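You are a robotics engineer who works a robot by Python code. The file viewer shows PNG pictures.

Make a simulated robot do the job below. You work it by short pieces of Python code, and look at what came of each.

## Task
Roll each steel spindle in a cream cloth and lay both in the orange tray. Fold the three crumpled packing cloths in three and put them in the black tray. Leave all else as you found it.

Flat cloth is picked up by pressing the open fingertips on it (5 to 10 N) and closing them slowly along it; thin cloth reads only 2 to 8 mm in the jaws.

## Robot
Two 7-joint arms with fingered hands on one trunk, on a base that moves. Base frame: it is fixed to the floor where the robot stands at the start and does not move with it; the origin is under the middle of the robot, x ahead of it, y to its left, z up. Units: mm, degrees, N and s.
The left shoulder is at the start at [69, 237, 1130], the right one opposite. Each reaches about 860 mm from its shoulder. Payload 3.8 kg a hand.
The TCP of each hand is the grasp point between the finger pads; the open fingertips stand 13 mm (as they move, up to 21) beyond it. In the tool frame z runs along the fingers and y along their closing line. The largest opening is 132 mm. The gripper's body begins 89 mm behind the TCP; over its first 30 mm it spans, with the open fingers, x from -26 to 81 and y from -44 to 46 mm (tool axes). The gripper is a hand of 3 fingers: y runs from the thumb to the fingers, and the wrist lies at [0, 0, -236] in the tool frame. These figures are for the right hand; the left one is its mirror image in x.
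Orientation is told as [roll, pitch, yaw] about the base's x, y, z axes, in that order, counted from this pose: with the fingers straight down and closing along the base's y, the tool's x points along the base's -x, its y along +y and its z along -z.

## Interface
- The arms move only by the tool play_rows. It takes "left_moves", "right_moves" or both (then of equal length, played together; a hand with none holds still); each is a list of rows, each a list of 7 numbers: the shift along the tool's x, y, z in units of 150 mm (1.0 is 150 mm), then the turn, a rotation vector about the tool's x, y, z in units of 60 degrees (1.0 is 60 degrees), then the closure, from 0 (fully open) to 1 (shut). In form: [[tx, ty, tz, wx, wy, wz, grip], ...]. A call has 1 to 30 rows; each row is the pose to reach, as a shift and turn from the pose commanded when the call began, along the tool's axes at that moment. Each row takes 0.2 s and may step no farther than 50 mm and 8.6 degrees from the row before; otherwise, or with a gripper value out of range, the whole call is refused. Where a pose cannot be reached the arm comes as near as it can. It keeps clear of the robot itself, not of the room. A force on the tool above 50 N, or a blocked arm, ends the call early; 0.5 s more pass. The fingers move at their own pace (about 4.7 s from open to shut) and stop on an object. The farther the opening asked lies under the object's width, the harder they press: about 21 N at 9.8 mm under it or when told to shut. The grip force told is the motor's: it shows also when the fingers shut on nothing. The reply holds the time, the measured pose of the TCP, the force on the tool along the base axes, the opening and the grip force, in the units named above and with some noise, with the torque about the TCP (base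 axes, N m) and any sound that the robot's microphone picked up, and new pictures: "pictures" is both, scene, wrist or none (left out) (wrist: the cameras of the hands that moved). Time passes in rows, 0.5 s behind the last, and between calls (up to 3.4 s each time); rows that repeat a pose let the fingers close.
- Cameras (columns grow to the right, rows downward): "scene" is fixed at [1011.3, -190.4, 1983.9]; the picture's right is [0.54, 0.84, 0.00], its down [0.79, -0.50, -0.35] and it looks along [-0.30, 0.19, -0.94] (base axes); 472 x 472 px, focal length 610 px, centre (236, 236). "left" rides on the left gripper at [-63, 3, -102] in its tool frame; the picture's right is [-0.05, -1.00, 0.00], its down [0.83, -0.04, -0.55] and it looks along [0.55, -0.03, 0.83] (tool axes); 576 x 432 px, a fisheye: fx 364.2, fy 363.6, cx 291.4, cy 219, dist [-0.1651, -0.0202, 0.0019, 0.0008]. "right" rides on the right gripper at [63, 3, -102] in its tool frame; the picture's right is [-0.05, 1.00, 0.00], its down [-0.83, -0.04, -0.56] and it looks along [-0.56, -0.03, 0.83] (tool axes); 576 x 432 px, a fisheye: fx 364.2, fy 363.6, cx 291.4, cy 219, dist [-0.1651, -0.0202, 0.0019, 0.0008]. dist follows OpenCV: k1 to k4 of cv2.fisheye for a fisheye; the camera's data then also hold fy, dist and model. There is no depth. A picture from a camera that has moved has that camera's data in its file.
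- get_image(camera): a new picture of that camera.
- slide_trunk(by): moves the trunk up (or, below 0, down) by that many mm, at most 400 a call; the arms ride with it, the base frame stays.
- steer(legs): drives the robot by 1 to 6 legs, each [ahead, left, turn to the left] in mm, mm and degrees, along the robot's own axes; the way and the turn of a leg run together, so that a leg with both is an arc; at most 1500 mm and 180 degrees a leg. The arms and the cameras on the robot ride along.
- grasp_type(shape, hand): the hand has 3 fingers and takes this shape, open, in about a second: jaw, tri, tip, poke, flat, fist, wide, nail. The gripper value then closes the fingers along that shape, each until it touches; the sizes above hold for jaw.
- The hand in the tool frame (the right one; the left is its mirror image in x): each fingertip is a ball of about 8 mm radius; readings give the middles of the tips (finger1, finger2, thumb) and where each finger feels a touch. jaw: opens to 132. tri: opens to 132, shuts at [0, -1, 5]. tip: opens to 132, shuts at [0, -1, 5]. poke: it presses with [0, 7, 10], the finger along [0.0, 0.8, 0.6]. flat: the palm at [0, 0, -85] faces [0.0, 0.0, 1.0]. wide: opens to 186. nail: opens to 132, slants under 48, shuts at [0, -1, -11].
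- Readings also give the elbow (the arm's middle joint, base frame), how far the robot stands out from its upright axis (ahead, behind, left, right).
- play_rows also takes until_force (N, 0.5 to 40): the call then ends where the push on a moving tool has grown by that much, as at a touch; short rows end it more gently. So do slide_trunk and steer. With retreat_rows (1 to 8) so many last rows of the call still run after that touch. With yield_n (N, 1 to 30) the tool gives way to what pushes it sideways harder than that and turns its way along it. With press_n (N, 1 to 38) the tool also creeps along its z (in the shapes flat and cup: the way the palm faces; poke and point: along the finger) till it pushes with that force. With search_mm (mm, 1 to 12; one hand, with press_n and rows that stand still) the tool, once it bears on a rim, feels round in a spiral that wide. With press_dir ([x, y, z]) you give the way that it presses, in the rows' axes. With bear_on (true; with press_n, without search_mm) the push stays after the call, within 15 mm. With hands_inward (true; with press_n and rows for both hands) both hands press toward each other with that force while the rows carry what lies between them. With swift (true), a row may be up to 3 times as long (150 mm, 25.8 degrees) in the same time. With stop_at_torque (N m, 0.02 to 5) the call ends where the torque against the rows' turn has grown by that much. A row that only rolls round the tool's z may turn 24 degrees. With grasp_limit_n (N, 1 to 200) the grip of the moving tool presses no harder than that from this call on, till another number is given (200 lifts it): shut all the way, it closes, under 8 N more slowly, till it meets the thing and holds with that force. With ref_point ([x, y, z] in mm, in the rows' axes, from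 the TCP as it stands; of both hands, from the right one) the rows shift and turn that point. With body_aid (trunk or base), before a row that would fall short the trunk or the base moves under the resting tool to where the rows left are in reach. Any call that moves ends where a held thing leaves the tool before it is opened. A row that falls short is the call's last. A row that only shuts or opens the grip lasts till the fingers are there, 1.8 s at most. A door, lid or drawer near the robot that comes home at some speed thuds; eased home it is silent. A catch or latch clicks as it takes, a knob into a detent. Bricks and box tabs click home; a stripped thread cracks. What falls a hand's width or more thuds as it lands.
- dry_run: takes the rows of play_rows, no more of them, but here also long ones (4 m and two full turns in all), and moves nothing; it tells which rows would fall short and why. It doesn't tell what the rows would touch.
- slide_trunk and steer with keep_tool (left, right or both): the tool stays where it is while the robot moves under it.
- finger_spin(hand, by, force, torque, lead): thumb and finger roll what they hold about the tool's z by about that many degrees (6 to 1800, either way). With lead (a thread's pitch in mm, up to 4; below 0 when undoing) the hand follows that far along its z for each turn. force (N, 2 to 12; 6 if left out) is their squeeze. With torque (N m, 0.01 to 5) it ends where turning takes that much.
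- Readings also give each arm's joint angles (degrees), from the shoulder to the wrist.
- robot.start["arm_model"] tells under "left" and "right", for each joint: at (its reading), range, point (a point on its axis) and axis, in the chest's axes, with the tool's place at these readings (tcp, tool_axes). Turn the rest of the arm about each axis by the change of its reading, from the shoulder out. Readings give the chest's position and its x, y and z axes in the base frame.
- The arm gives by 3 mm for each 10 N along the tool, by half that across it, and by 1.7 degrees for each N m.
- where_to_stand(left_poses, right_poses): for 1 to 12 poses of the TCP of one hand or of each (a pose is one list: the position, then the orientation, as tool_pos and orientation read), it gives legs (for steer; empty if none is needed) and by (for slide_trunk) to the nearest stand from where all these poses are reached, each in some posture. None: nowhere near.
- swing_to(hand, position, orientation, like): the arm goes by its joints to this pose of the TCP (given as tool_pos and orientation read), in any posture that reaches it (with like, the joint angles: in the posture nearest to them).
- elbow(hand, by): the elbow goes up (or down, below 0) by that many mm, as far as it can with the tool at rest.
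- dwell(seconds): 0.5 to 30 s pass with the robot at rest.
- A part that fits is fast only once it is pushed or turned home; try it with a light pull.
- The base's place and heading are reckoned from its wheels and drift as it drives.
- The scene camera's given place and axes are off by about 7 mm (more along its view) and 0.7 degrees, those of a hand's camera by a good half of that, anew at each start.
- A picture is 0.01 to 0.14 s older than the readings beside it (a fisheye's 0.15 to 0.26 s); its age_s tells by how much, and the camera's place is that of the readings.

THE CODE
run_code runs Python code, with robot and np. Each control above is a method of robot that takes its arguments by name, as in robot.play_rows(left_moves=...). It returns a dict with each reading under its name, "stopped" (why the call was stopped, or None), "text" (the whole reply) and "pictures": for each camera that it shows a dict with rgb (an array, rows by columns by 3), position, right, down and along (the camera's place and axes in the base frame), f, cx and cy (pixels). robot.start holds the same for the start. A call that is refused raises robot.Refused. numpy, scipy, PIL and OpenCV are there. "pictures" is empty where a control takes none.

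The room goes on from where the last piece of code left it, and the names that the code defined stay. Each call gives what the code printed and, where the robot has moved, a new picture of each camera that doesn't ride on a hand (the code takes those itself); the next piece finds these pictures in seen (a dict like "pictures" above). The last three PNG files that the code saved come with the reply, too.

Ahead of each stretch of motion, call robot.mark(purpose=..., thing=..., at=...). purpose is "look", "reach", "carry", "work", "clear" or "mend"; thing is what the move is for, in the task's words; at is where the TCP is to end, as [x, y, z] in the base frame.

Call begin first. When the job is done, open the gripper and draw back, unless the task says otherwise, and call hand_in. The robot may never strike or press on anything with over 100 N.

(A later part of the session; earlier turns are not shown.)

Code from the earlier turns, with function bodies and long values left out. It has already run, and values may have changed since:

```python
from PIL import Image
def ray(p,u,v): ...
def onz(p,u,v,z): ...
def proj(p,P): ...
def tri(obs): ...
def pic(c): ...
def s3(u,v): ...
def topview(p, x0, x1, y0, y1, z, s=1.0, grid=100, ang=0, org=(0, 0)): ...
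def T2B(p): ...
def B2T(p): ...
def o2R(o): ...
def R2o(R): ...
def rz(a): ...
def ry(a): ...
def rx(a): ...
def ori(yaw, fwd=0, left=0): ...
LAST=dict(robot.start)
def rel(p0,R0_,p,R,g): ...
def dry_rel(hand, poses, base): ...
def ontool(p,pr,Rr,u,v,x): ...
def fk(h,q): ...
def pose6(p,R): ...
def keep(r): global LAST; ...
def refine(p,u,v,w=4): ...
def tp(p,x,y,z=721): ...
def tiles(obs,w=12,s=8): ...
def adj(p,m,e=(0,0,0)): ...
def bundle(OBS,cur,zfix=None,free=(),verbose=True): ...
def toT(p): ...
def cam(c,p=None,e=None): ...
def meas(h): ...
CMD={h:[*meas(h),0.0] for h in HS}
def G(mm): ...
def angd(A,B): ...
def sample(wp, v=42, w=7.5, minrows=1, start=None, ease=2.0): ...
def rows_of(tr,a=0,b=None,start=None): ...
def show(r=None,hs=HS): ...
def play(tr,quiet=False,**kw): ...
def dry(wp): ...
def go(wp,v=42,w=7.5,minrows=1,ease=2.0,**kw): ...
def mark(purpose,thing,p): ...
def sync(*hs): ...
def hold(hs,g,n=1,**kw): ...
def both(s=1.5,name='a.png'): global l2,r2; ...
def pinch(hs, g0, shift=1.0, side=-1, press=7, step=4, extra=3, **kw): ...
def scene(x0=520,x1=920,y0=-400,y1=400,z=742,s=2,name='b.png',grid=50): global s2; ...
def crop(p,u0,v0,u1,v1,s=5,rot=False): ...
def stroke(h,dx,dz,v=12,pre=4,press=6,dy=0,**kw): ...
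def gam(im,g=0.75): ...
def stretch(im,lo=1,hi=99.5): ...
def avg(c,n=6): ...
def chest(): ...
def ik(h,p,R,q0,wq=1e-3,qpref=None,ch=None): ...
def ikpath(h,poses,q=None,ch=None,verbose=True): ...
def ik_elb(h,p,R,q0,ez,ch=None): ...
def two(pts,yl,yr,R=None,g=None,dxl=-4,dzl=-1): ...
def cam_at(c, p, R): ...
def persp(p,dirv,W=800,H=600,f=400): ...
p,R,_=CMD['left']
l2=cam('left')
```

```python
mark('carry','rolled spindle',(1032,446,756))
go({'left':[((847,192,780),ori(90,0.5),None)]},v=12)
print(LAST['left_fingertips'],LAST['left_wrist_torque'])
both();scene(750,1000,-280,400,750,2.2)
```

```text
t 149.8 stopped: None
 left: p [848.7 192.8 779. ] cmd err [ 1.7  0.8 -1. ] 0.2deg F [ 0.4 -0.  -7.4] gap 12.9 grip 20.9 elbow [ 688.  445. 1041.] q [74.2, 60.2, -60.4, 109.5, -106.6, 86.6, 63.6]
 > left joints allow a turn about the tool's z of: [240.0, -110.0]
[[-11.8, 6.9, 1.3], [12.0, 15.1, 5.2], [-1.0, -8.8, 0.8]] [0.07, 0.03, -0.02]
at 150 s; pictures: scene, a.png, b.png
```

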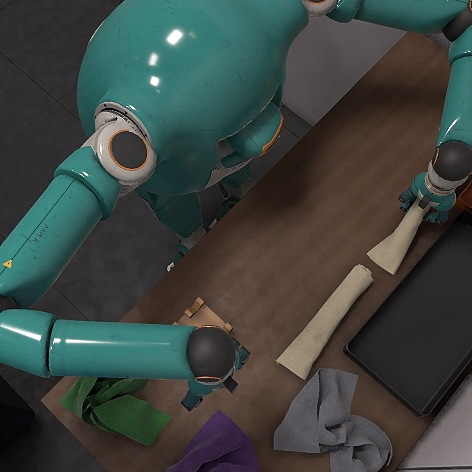

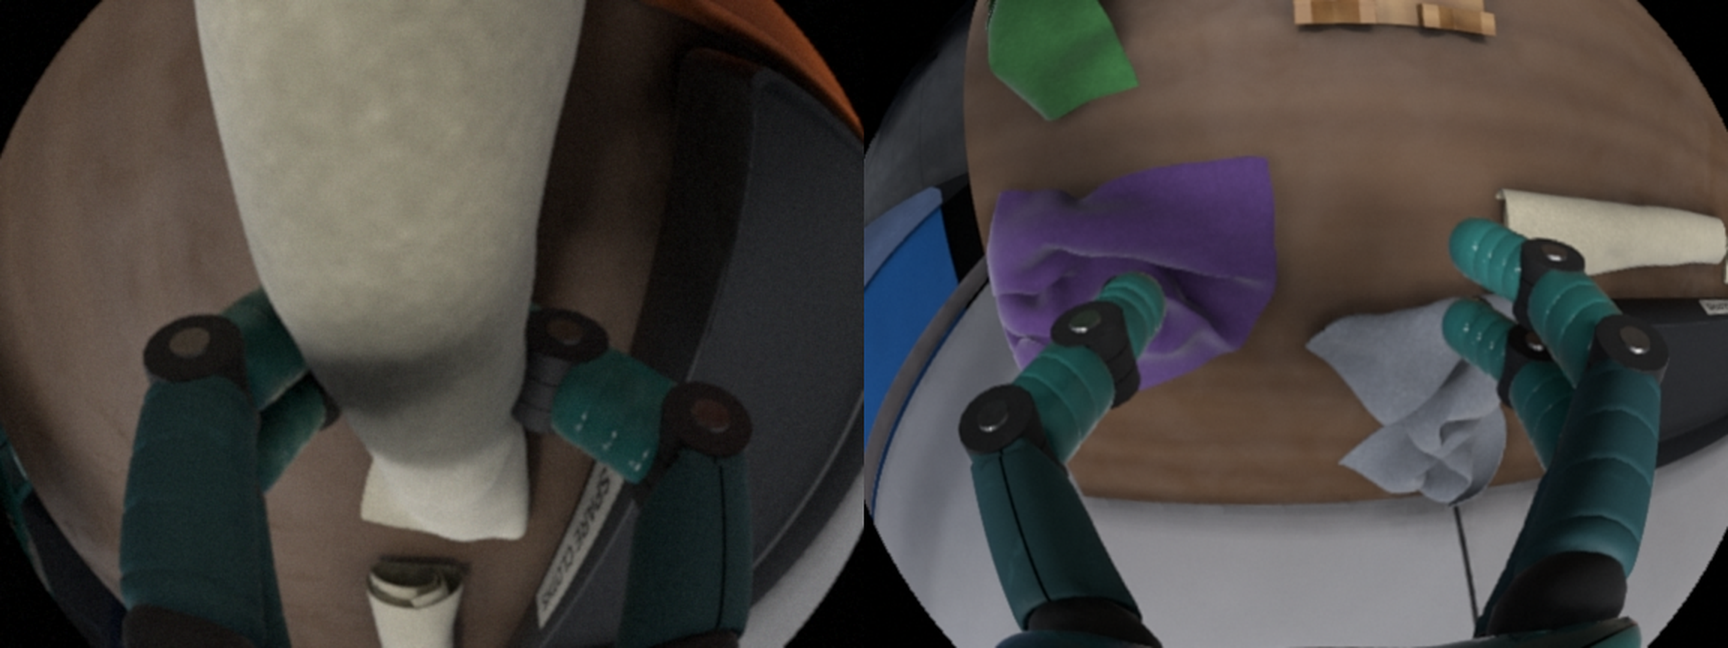

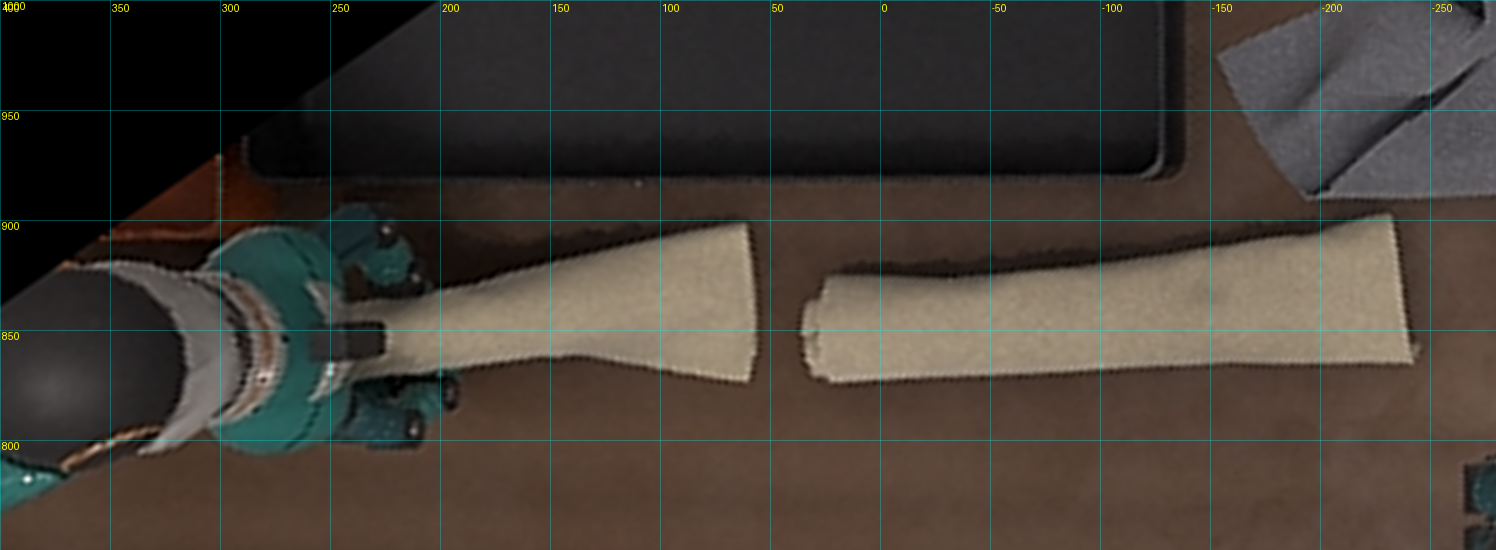

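```python
def ft(h,n=25):
    F=[];T=[]
    for _ in range(n):
        r=robot.get_image(camera='scene');F.append(r[h+'_contact_force']);T.append(r[h+'_wrist_torque'])
    return B2T(np.mean(F,0)).round(2),B2T(np.mean(T,0)).round(3),np.std(F,0).round(2),r['time_s']
try: print(ft('left'))
except Exception as e: print('err',e,robot.get_image(camera='scene').keys())
r2=avg('right');s2=avg('scene')
stretch(crop(r2,430,110,576,230,8)).save('a.png')
stretch(crop(s2,350,160,472,290,8)).save('b.png')
```

```text
err 'left_contact_force' dict_keys(['stopped', 'text', 'taken', 'pictures'])
at 150 s; pictures: a.png, b.png
```

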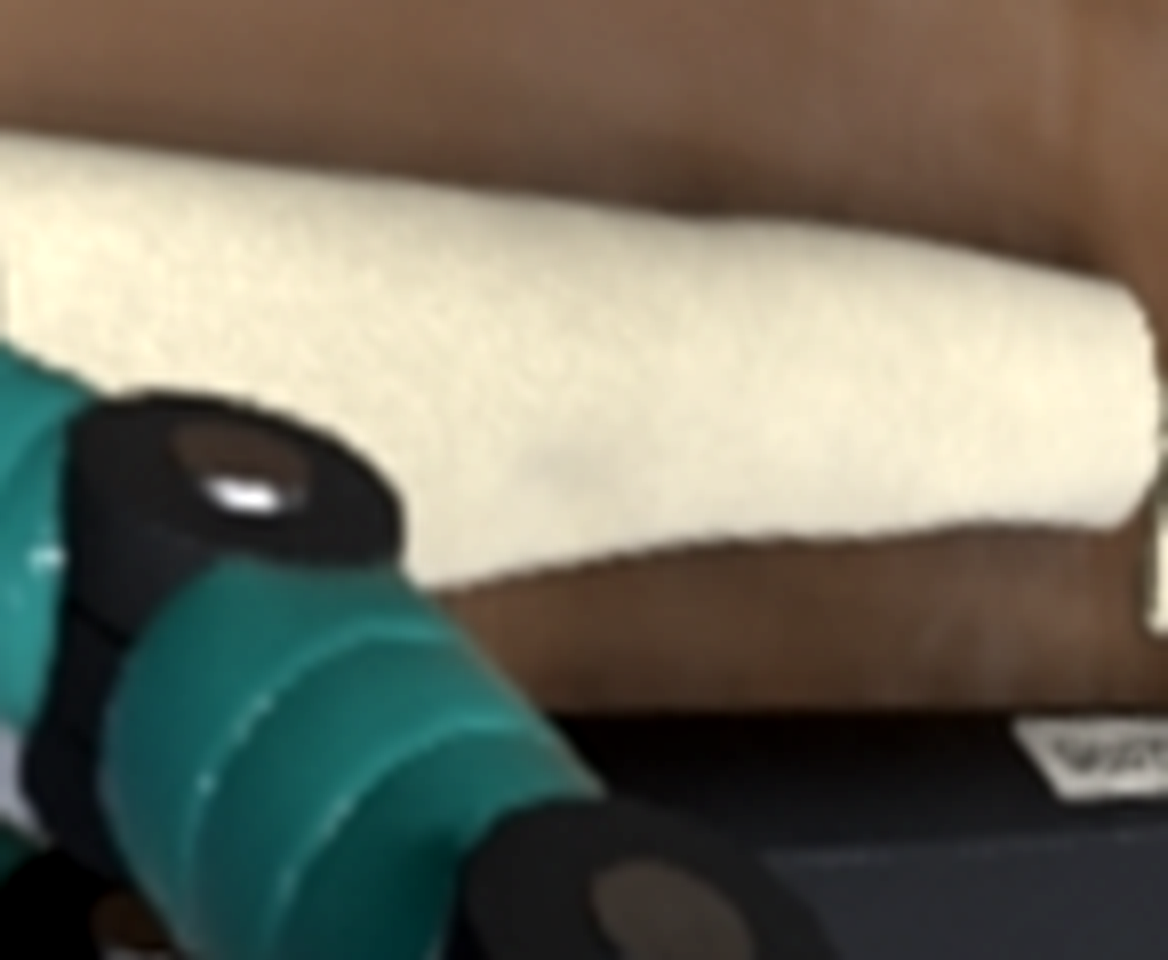

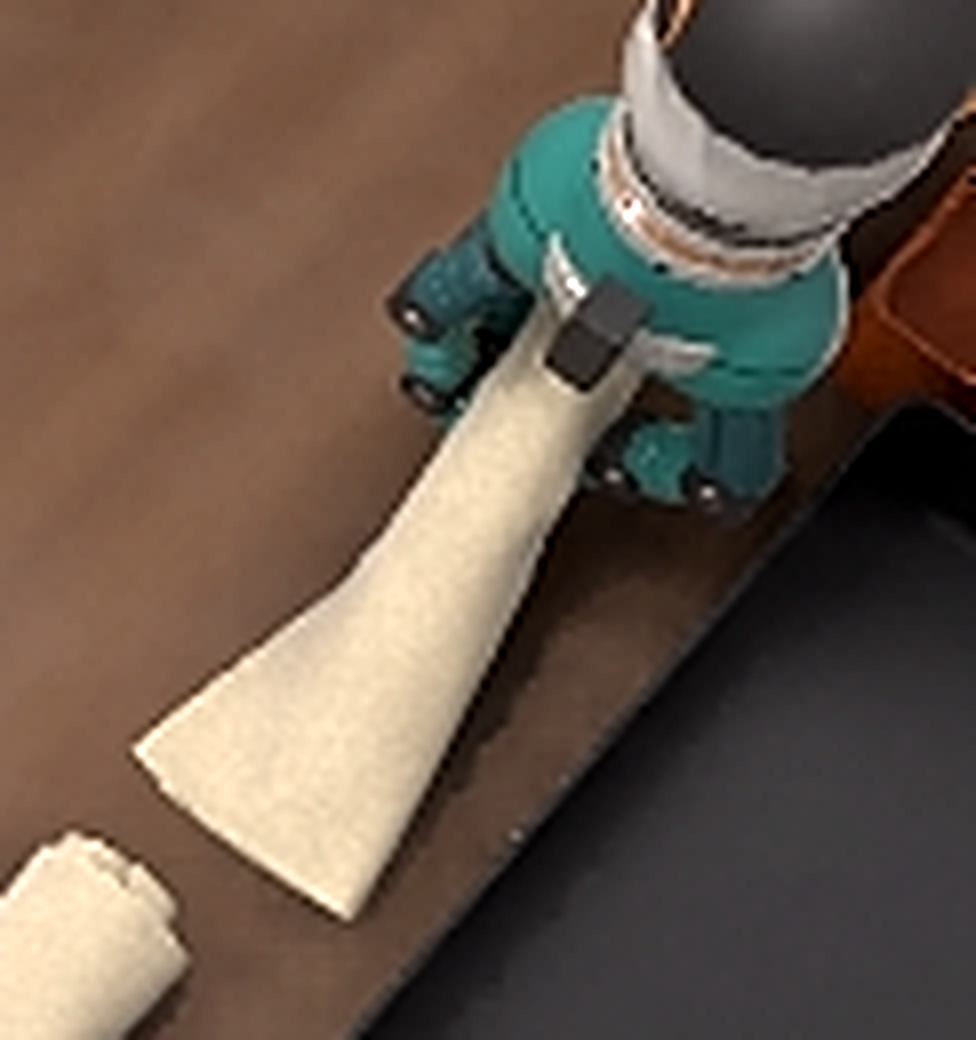

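```python
r=keep(robot.dwell(seconds=1.0));print([l for l in r['text'].split('\n') if l.startswith('left')])
print(B2T(r['left_mean force']),B2T(r['left_wrist_torque']))
l2=avg('left');stretch(crop(l2,150,150,450,432,4,True)).save('a.png')
```

```text
['left_tool_pos: [770.4, 404.9, 778.8]', 'left_orientation: [-0.6, -0.2, 104.8]', 'left_contact_force: [0.0, 0.1, -7.3]', 'left_mean force: [0.16, -0.07, -7.25]', 'left_wrist_torque: [0.06, -0.02, 0.0]', 'left_finger_gap: 10.5', 'left_grip_force: 21.3', 'left_shape: jaw', 'left_fingertips: [[-12.2, 6.3, 1.5], [12.0, 13.7, 5.0], [-1.0, -8.8, 0.8]]', 'left_joint angles: [74.3, 60.1, -60.4, 109.5, -106.6, 86.6, 63.6]', 'left_elbow: [551.1, 607.0, 1039.9]']
[ 0.13652589 -0.10890676 -7.25      ] [ 0.05280956 -0.03480159  0.        ]
at 151 s; pictures: scene, a.png
```

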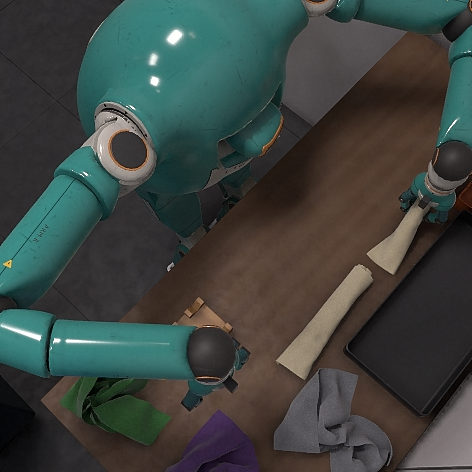

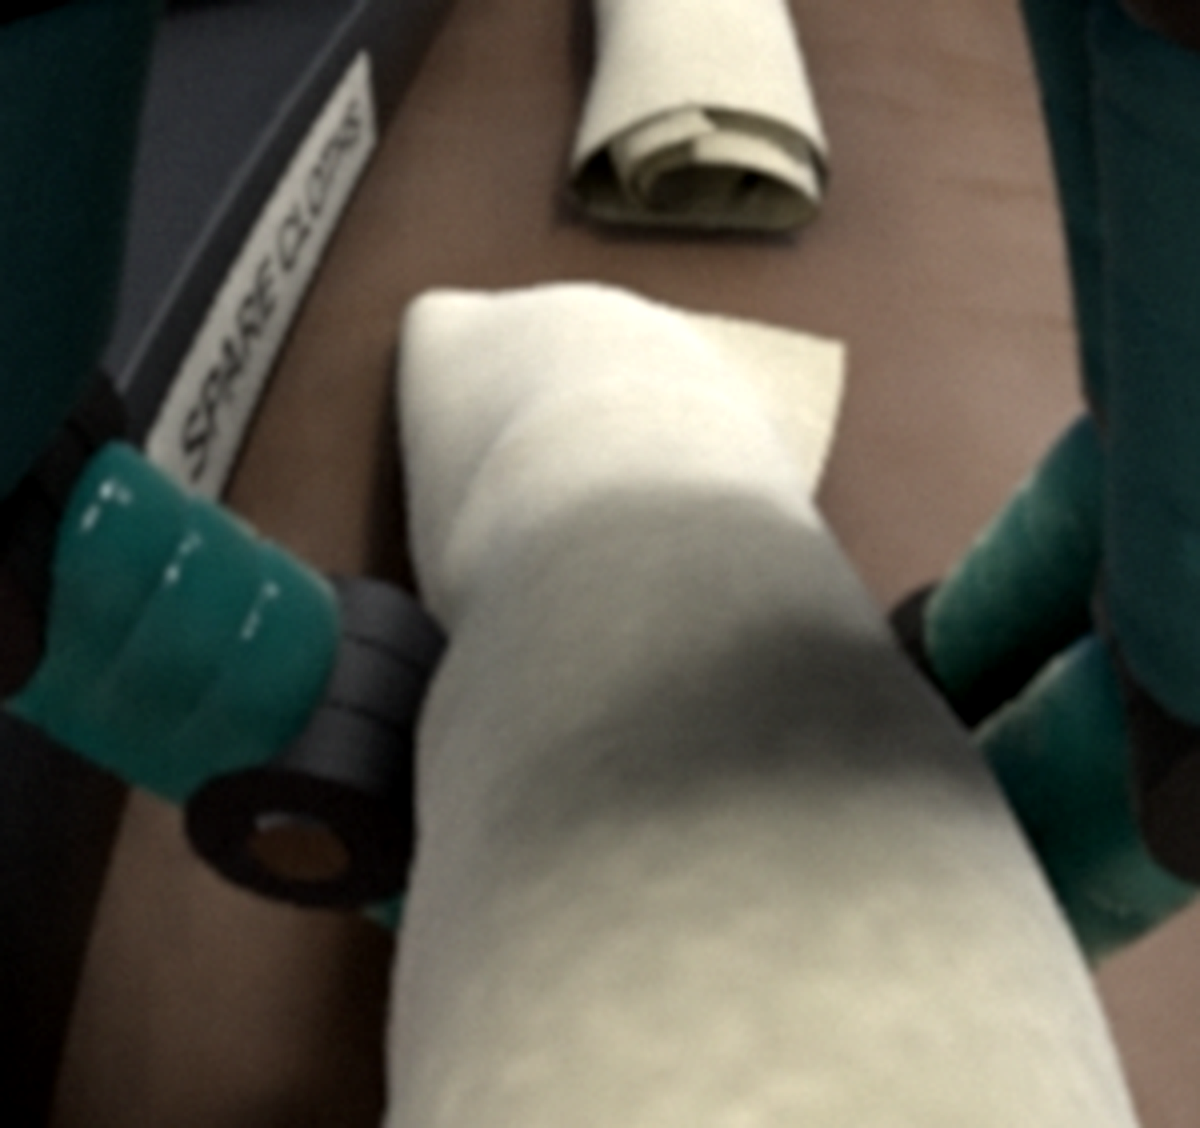

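```python
for n,a,z in [('tip top',(590,288),759),('shoulder',(590,385),773),('cloth end near',(845,345),741),('cloth end far',(420,292),748),('A end bottom',(700,228),741)]:
    print(n,onz(l2,450-a[0]/4,432-a[1]/4,z).round(0))
s2=avg('scene')
Image.fromarray(np.vstack([np.array(stretch(topview(p,800,930,-20,220,745,s=5,grid=20))) for p in (l2,s2)])).save('a.png')
```

```text
tip top [861.  79. 759.]
shoulder [857. 122. 773.]
cloth end near [821.  66. 741.]
cloth end far [891.  63. 748.]
A end bottom [845.  29. 741.]
at 151 s; pictures: a.png
```

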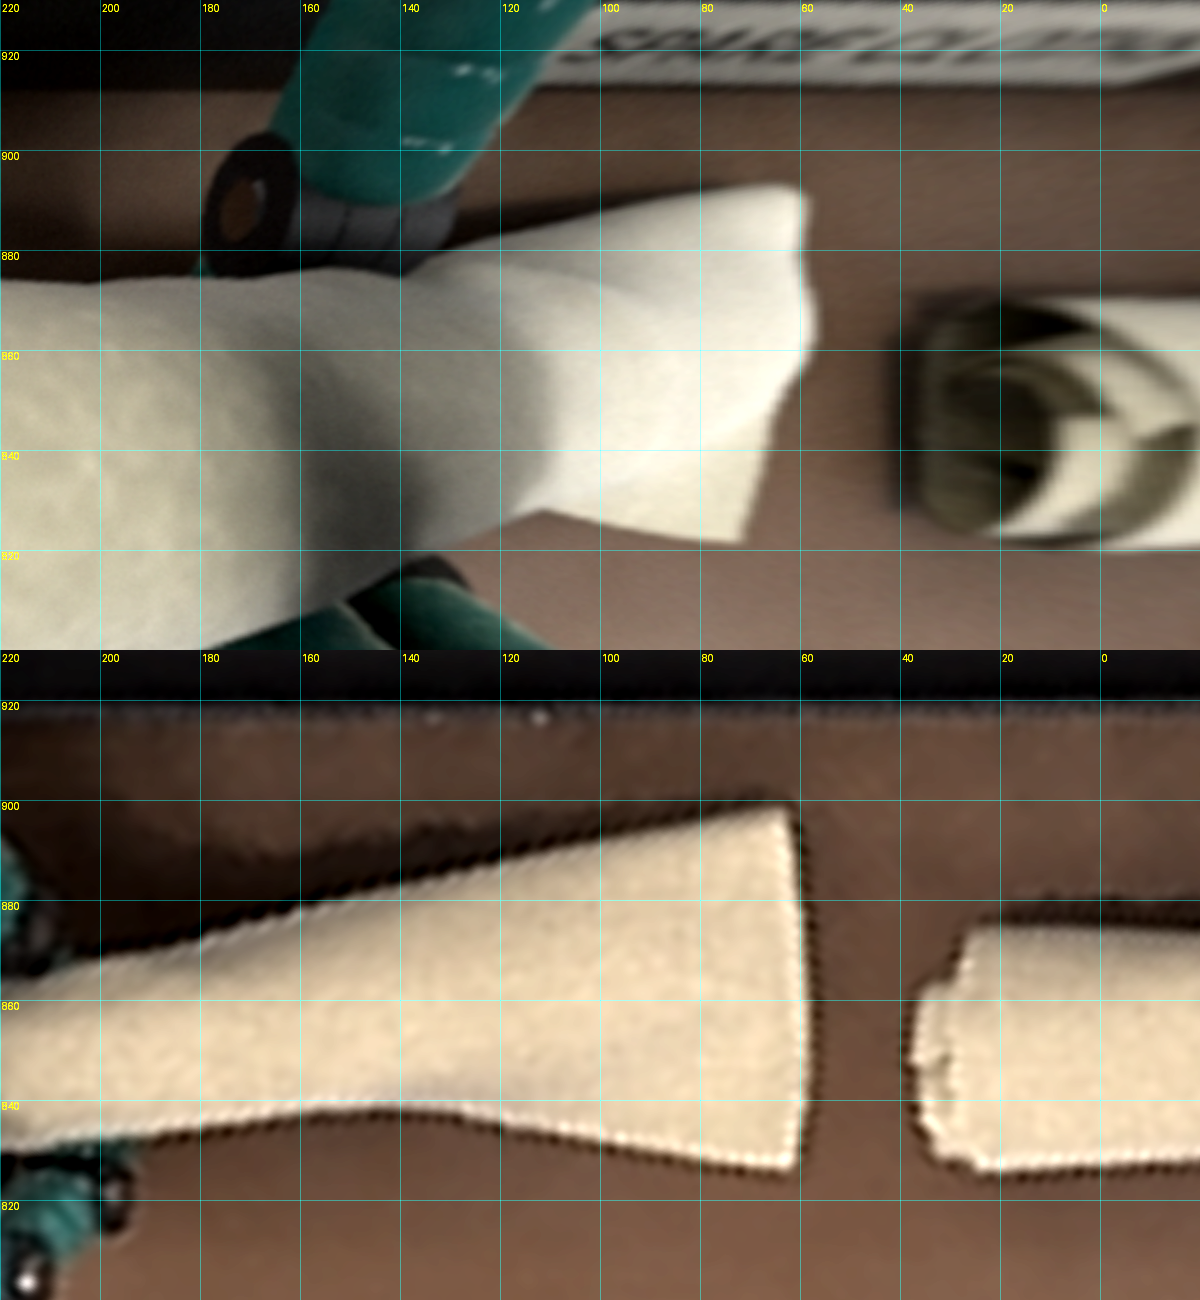

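```python
sync('left')
mark('mend','rolled spindle',(812,180,752))
go({'left':[((826,192,764),ori(90,0),None),((812,192,753),None,None)]},v=7)
hold('left',G(56),2)
go({'left':[((812,180,754),None,None)]},v=6,quiet=True)
both();s2=avg('scene')
Image.fromarray(np.vstack([np.array(stretch(topview(p,750,900,20,360,752,s=4,grid=20))) for p in (l2,s2)])).save('b.png')
```

```text
t 153.0 stopped: None
 left: p [811.4 191.3 752.7] cmd err [-0.6 -0.7 -0.3] 0.6deg F [ 0.5  0.1 -6.6] gap 8.8 grip 20.4 elbow [ 673.  456. 1027.] q [69.6, 61.4, -61.7, 115.5, -110.3, 84.3, 68.3]
 > left joints allow a turn about the tool's z of: [240.0, -120.0]
t 154.4 stopped: None
 left: p [811.4 191.3 752.6] cmd err [-0.6 -0.7 -0.4] 0.6deg F [0.2 0.1 0. ] gap 57.0 grip 0.0 elbow [ 673.  456. 1027.] q [69.6, 61.3, -61.7, 115.4, -110.3, 84.3, 68.2]
 > left joints allow a turn about the tool's z of: [240.0, -120.0]
at 156 s; pictures: scene, a.png, b.png
```

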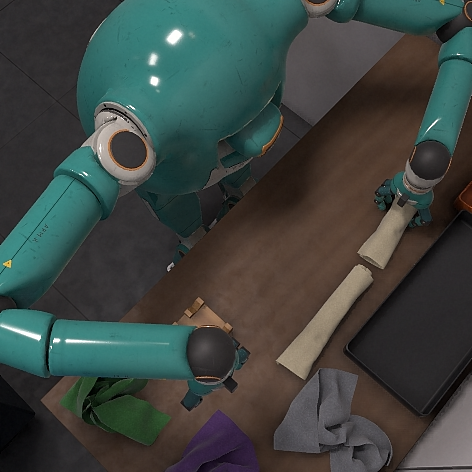

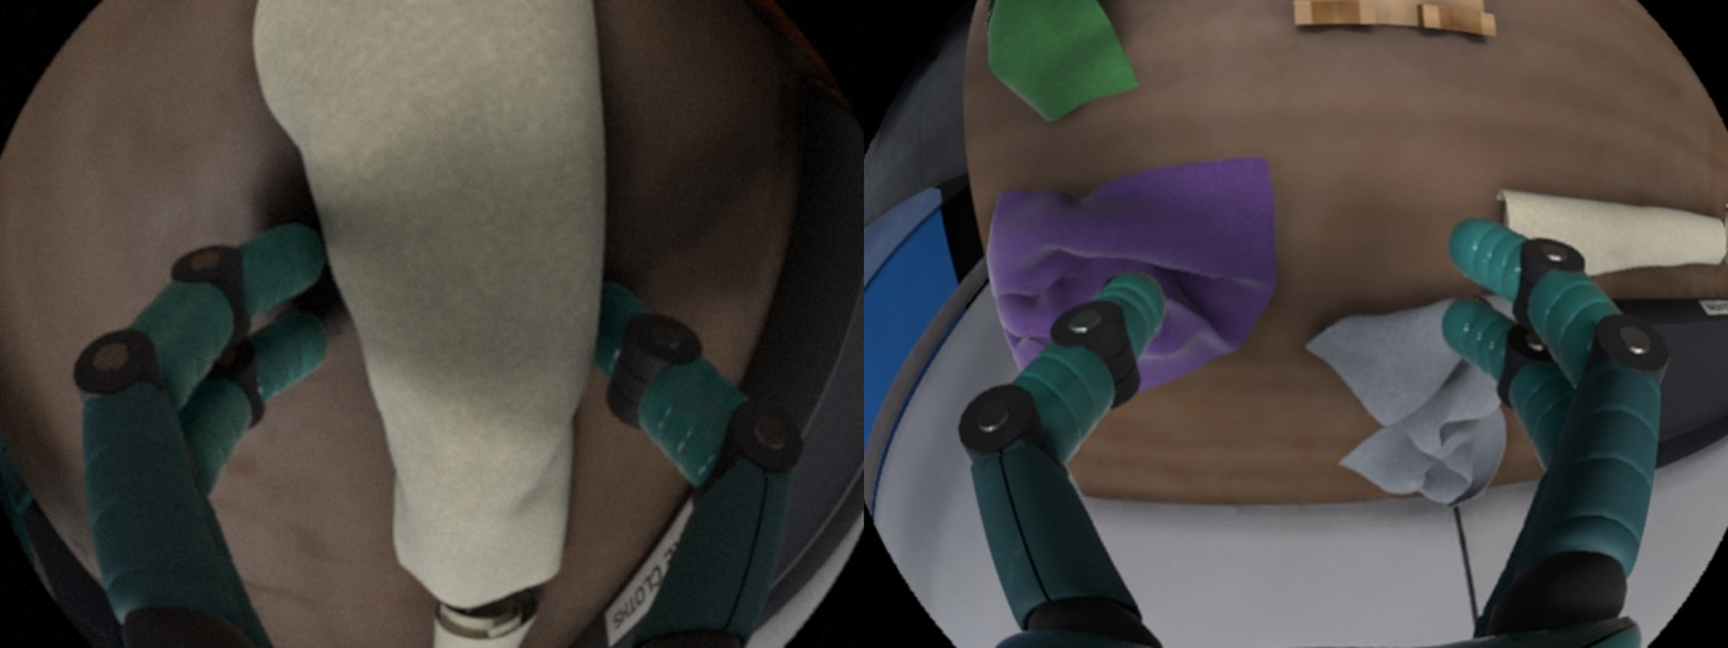

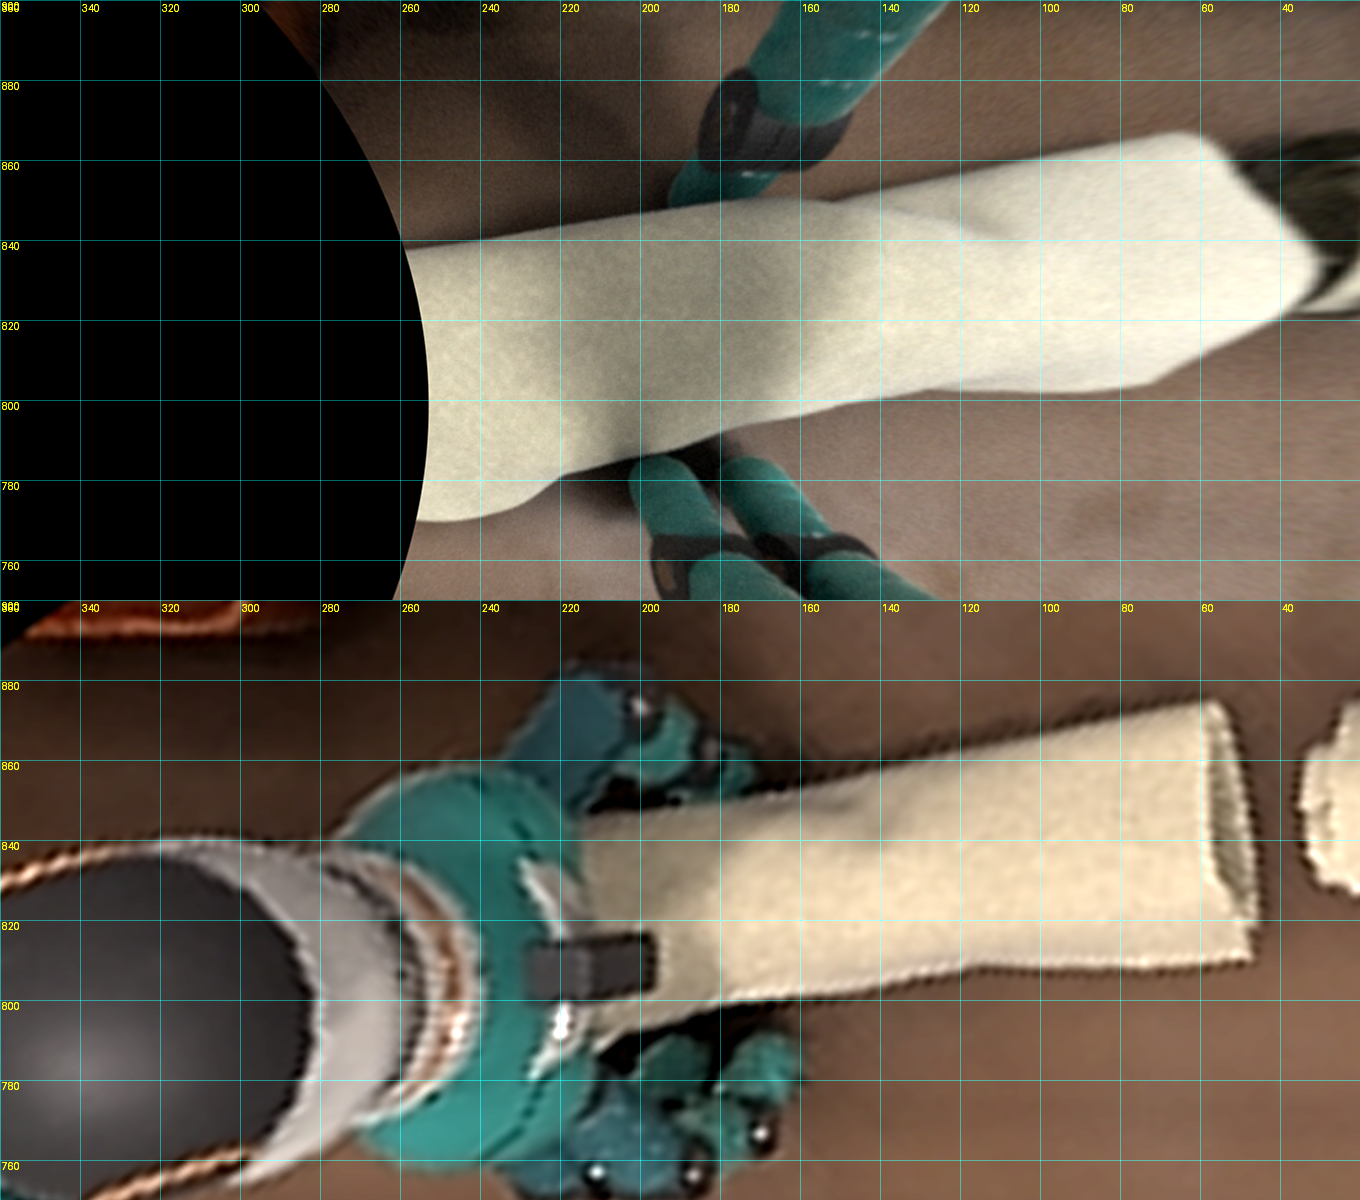

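```python
go({'left':[((819,180,753),ori(98,0),None)]},v=5,quiet=True)
hold('left',None,2,press_n=3,quiet=True)
sync('left')
p,R,_=CMD['left']
play({'left':[(p,R,G(g)) for g in (50,44,38,32,26,20,14,8,0,0,0,0)]},press_n=3);sync('left')
p=CMD['left'][0]
go({'left':[(p+[0,0,9],None,None)]},v=4,quiet=True)
hold('left',None,3)
print(B2T(LAST['left_mean force']),B2T(LAST['left_wrist_torque']),LAST['left_fingertips'])
both()
```

```text
t 162.6 stopped: None
 left: p [819.3 179.4 751.5] cmd err [ 1.4  0.2 -0.7] 0.1deg F [3.9 0.6 3.4] gap 28.7 grip 21.0 elbow [ 681.  445. 1019.] q [69.9, 58.5, -60.9, 113.2, -110.8, 85.7, 75.8]
 > left_touch: [[-12.2, 19.1, 13.0], [11.3, 20.3, 13.9], [-1.2, -23.7, 13.2]]
 > left joints allow a turn about the tool's z of: [250.0, -110.0]
t 164.3 stopped: None
 left: p [818.9 179.5 756.7] cmd err [-0.4  0.1 -3.8] 0.1deg F [-1.2 -0.1 -7.5] gap 28.0 grip 21.0 elbow [ 681.  445. 1021.] q [70.3, 58.8, -60.6, 113.9, -110.3, 86.3, 76.2]
 > left joints allow a turn about the tool's z of: [250.0, -110.0]
[ 1.15563782  0.06404086 -6.94      ] [0.01031904 0.03864605 0.        ] [[-11.8, 20.2, 5.0], [12.1, 21.1, 4.3], [0.2, -22.1, 4.3]]
at 164 s; pictures: scene, a.png
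```

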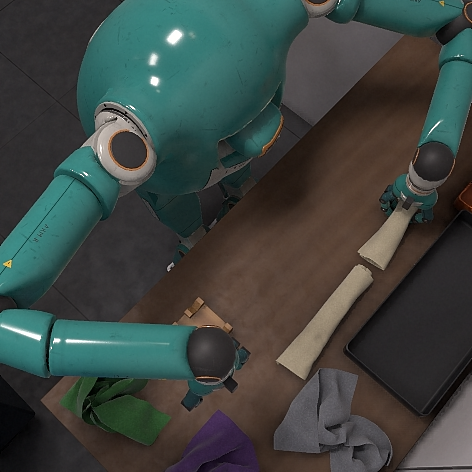

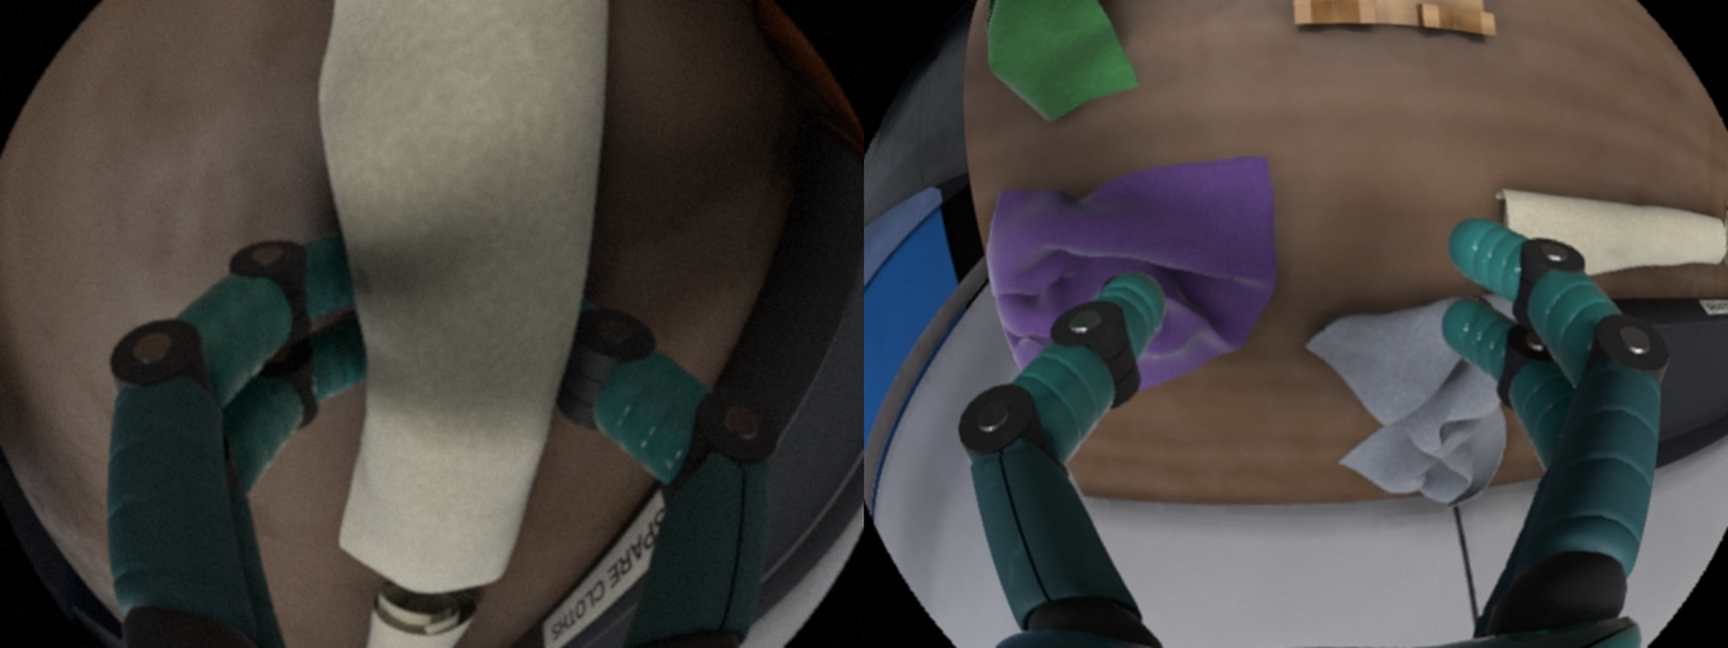

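```python
sync('left')
mark('carry','rolled spindle',(1032,440,756))
go({'left':[((819,180,778),None,None)]},v=8,quiet=True)
hold('left',None,2)
print(B2T(LAST['left_mean force']),B2T(LAST['left_wrist_torque']),LAST['left_fingertips'])
both()
```

```text
t 166.3 stopped: None
 left: p [818.8 179.9 780.9] cmd err [-0.2 -0.1  2.9] 0.1deg F [-0.2  0.1 -6.6] gap 15.7 grip 21.1 elbow [ 683.  447. 1033.] q [72.0, 60.0, -59.0, 115.6, -107.7, 88.5, 76.9]
 > left_touch: [-, [14.0, 10.5, -1.1], -]
 > left joints allow a turn about the tool's z of: [250.0, -110.0]
[ 0.04512063  0.09145561 -6.7       ] [ 0.02640478 -0.01740079 -0.02      ] [[-11.3, 8.7, 2.6], [11.8, 15.6, 4.6], [-0.1, -11.2, 1.4]]
at 166 s; pictures: scene, a.png
```

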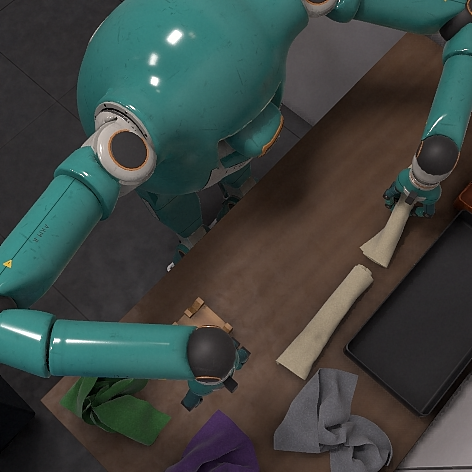

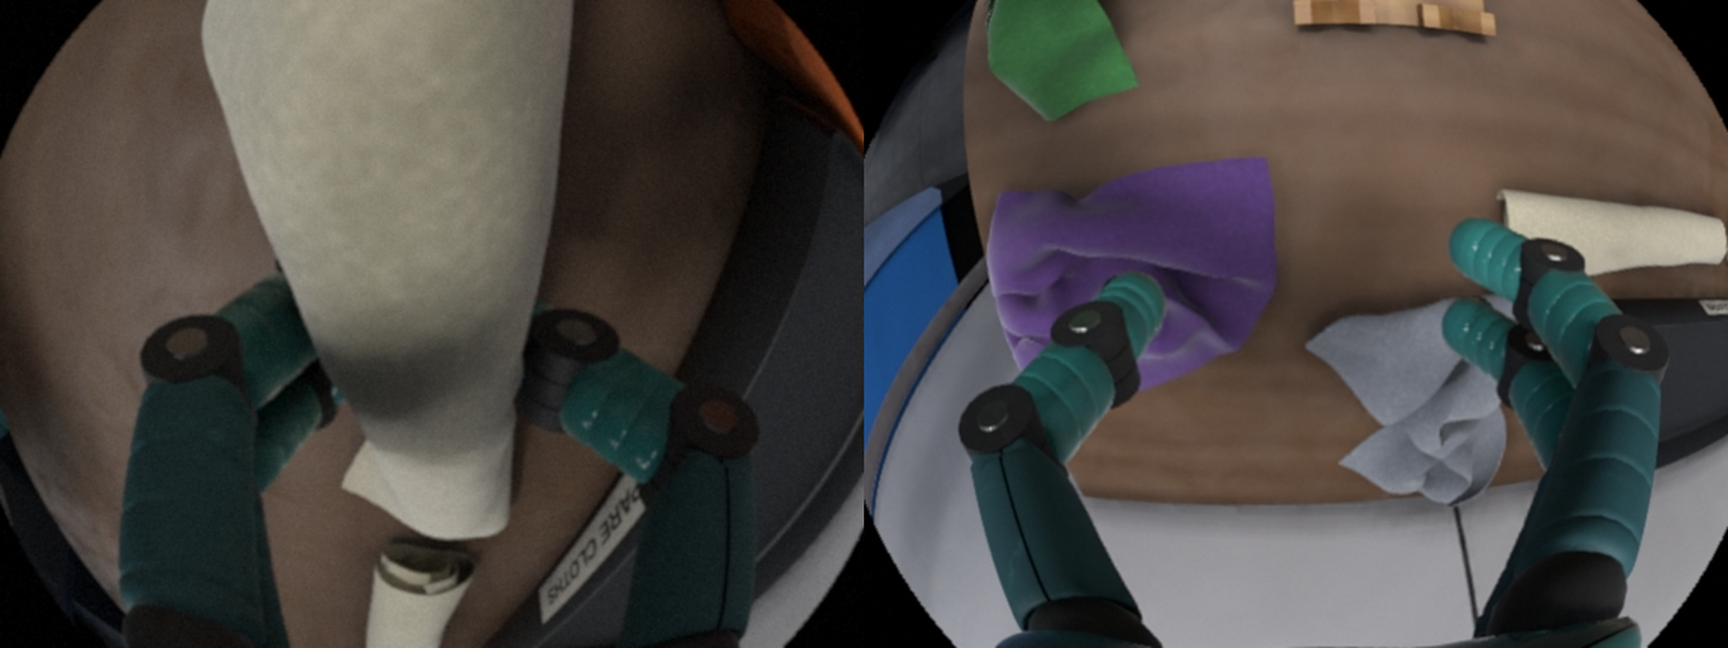

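```python
l2=avg('left');stretch(crop(l2,150,150,450,432,3,True)).save('c.png');lprev=l2
sync('left')
mark('mend','rolled spindle',(815,205,752))
go({'left':[((817,195,765),ori(95,0),None),((815,205,752),ori(92,0),None)]},v=6)
hold('left',None,4,quiet=True)
print(B2T(LAST['left_mean force']),B2T(LAST['left_wrist_torque']),LAST['left_fingertips'])
l2=avg('left');s2=avg('scene')
stretch(crop(l2,150,150,450,432,3,True)).save('a.png')
Image.fromarray(np.vstack([np.array(stretch(topview(p,750,900,20,360,752,s=4,grid=20))) for p in (l2,s2)])).save('b.png')
```

```text
t 169.6 stopped: None
 left: p [815.5 204.7 751.6] cmd err [ 0.5 -0.3 -0.4] 0.3deg F [ 0.5 -0.8 -6. ] gap 11.2 grip 21.2 elbow [ 667.  462. 1028.] q [68.3, 62.7, -60.4, 114.7, -110.1, 84.1, 67.7]
 > left joints allow a turn about the tool's z of: [240.0, -120.0]
[ 0.43330199 -0.66426605 -5.97      ] [-0.04638533 -0.0186655   0.05      ] [[-11.3, 8.7, 2.6], [11.9, 9.0, 4.0], [0.1, -7.9, 1.4]]
at 171 s; pictures: scene, c.png, a.png, b.png
```

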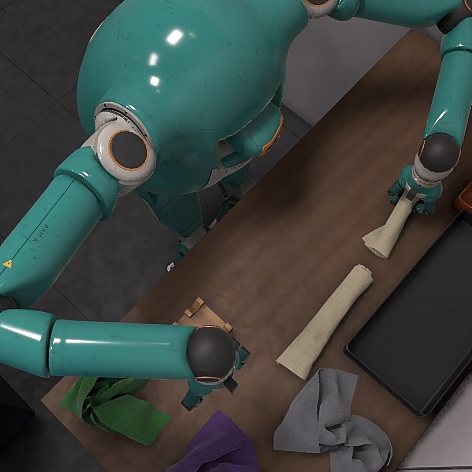

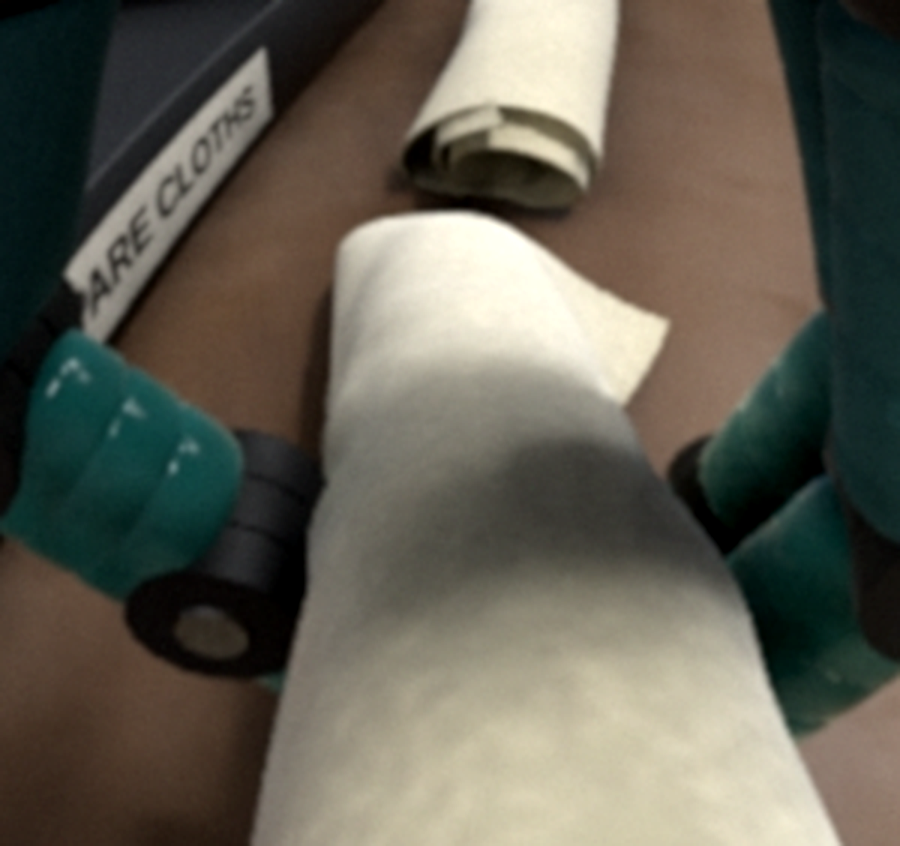

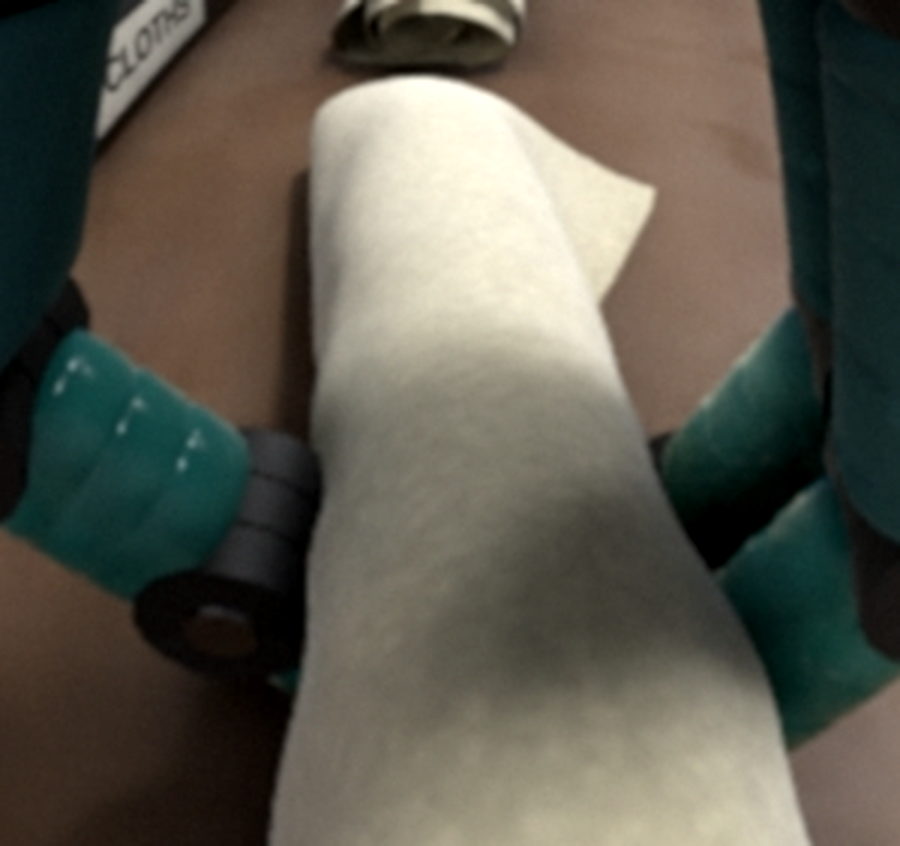

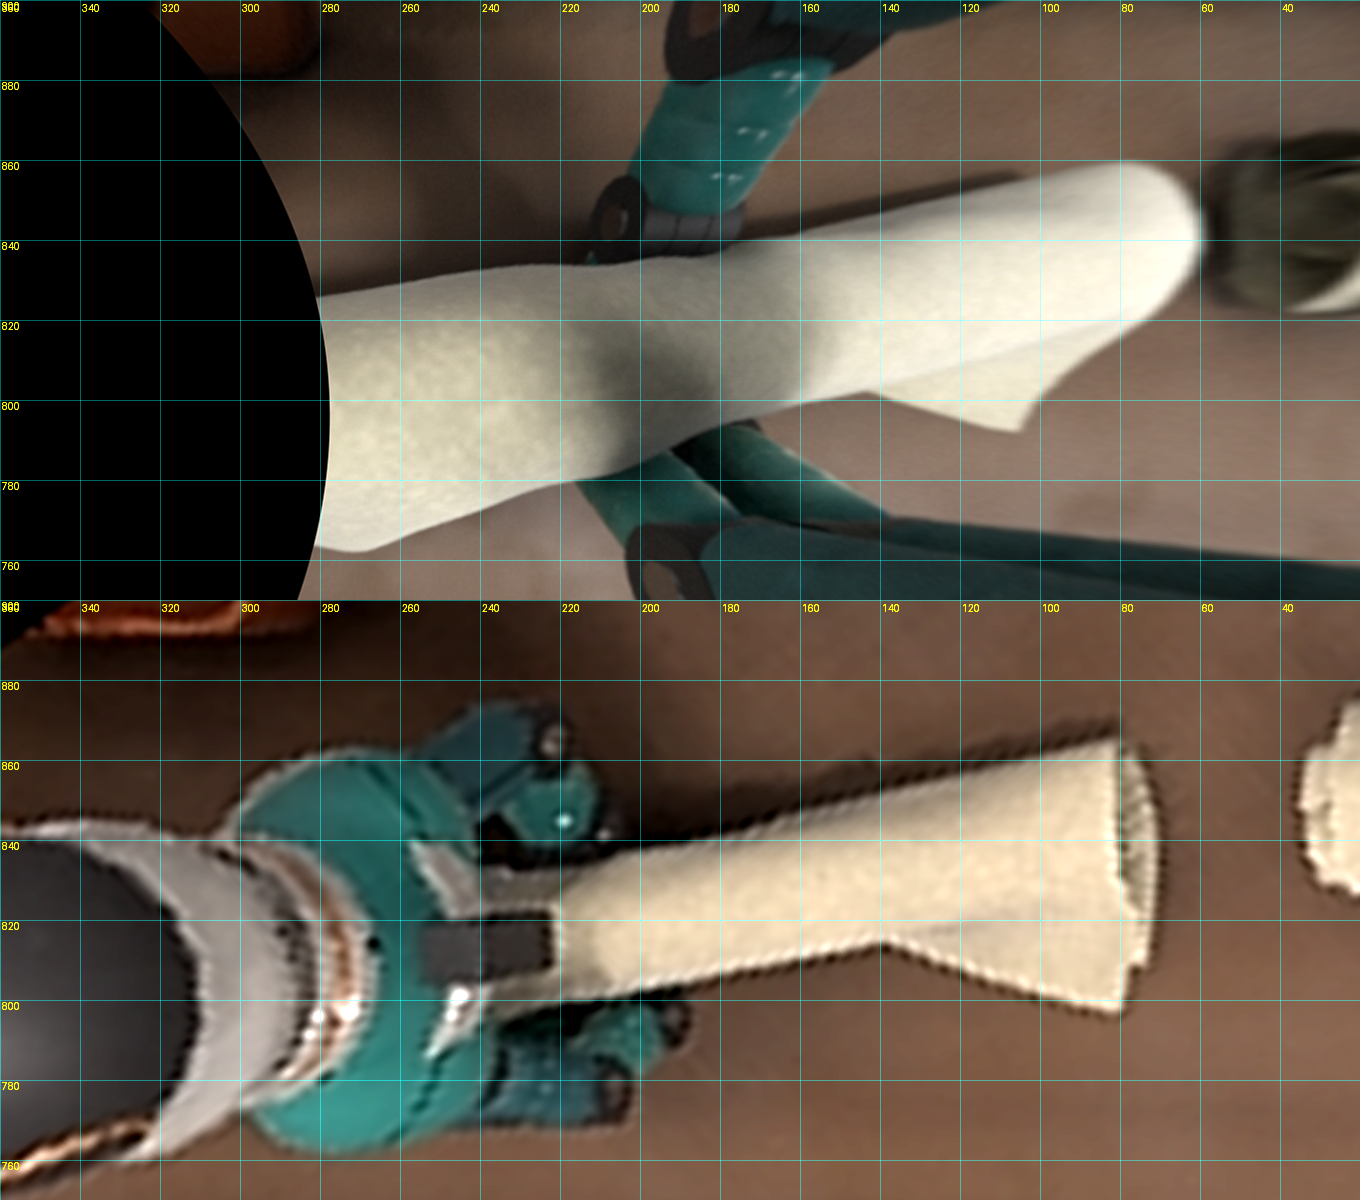

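```python
s2=avg('scene',12);r2=avg('right',8)
u,v=proj(s2,(835,75,755))[0];print(u,v)
a=stretch(crop(s2,int(u)-28,int(v)-28,int(u)+28,int(v)+28,16));a.save('a.png')
print(proj(r2,(835,75,755)))
for tl in (15,25):
  r=robot.where_to_stand(left_poses=[pose6((1020,500,757),ori(90,10,0)),pose6((1020,500,830),ori(90,10,0))],right_poses=[pose6((1020,390,757),ori(90,10,tl)),pose6((1020,390,830),ori(90,10,tl))]);print(r['text'])
```

```text
374.0344681655938 250.0176241345679
[[582.91315278 158.34779824]]
legs: [[75.0, 300.0, 0.0]]
by: -100.0
legs: [[75.0, 300.0, 0.0]]
by: -100.0
at 171 s; pictures: scene, a.png
```

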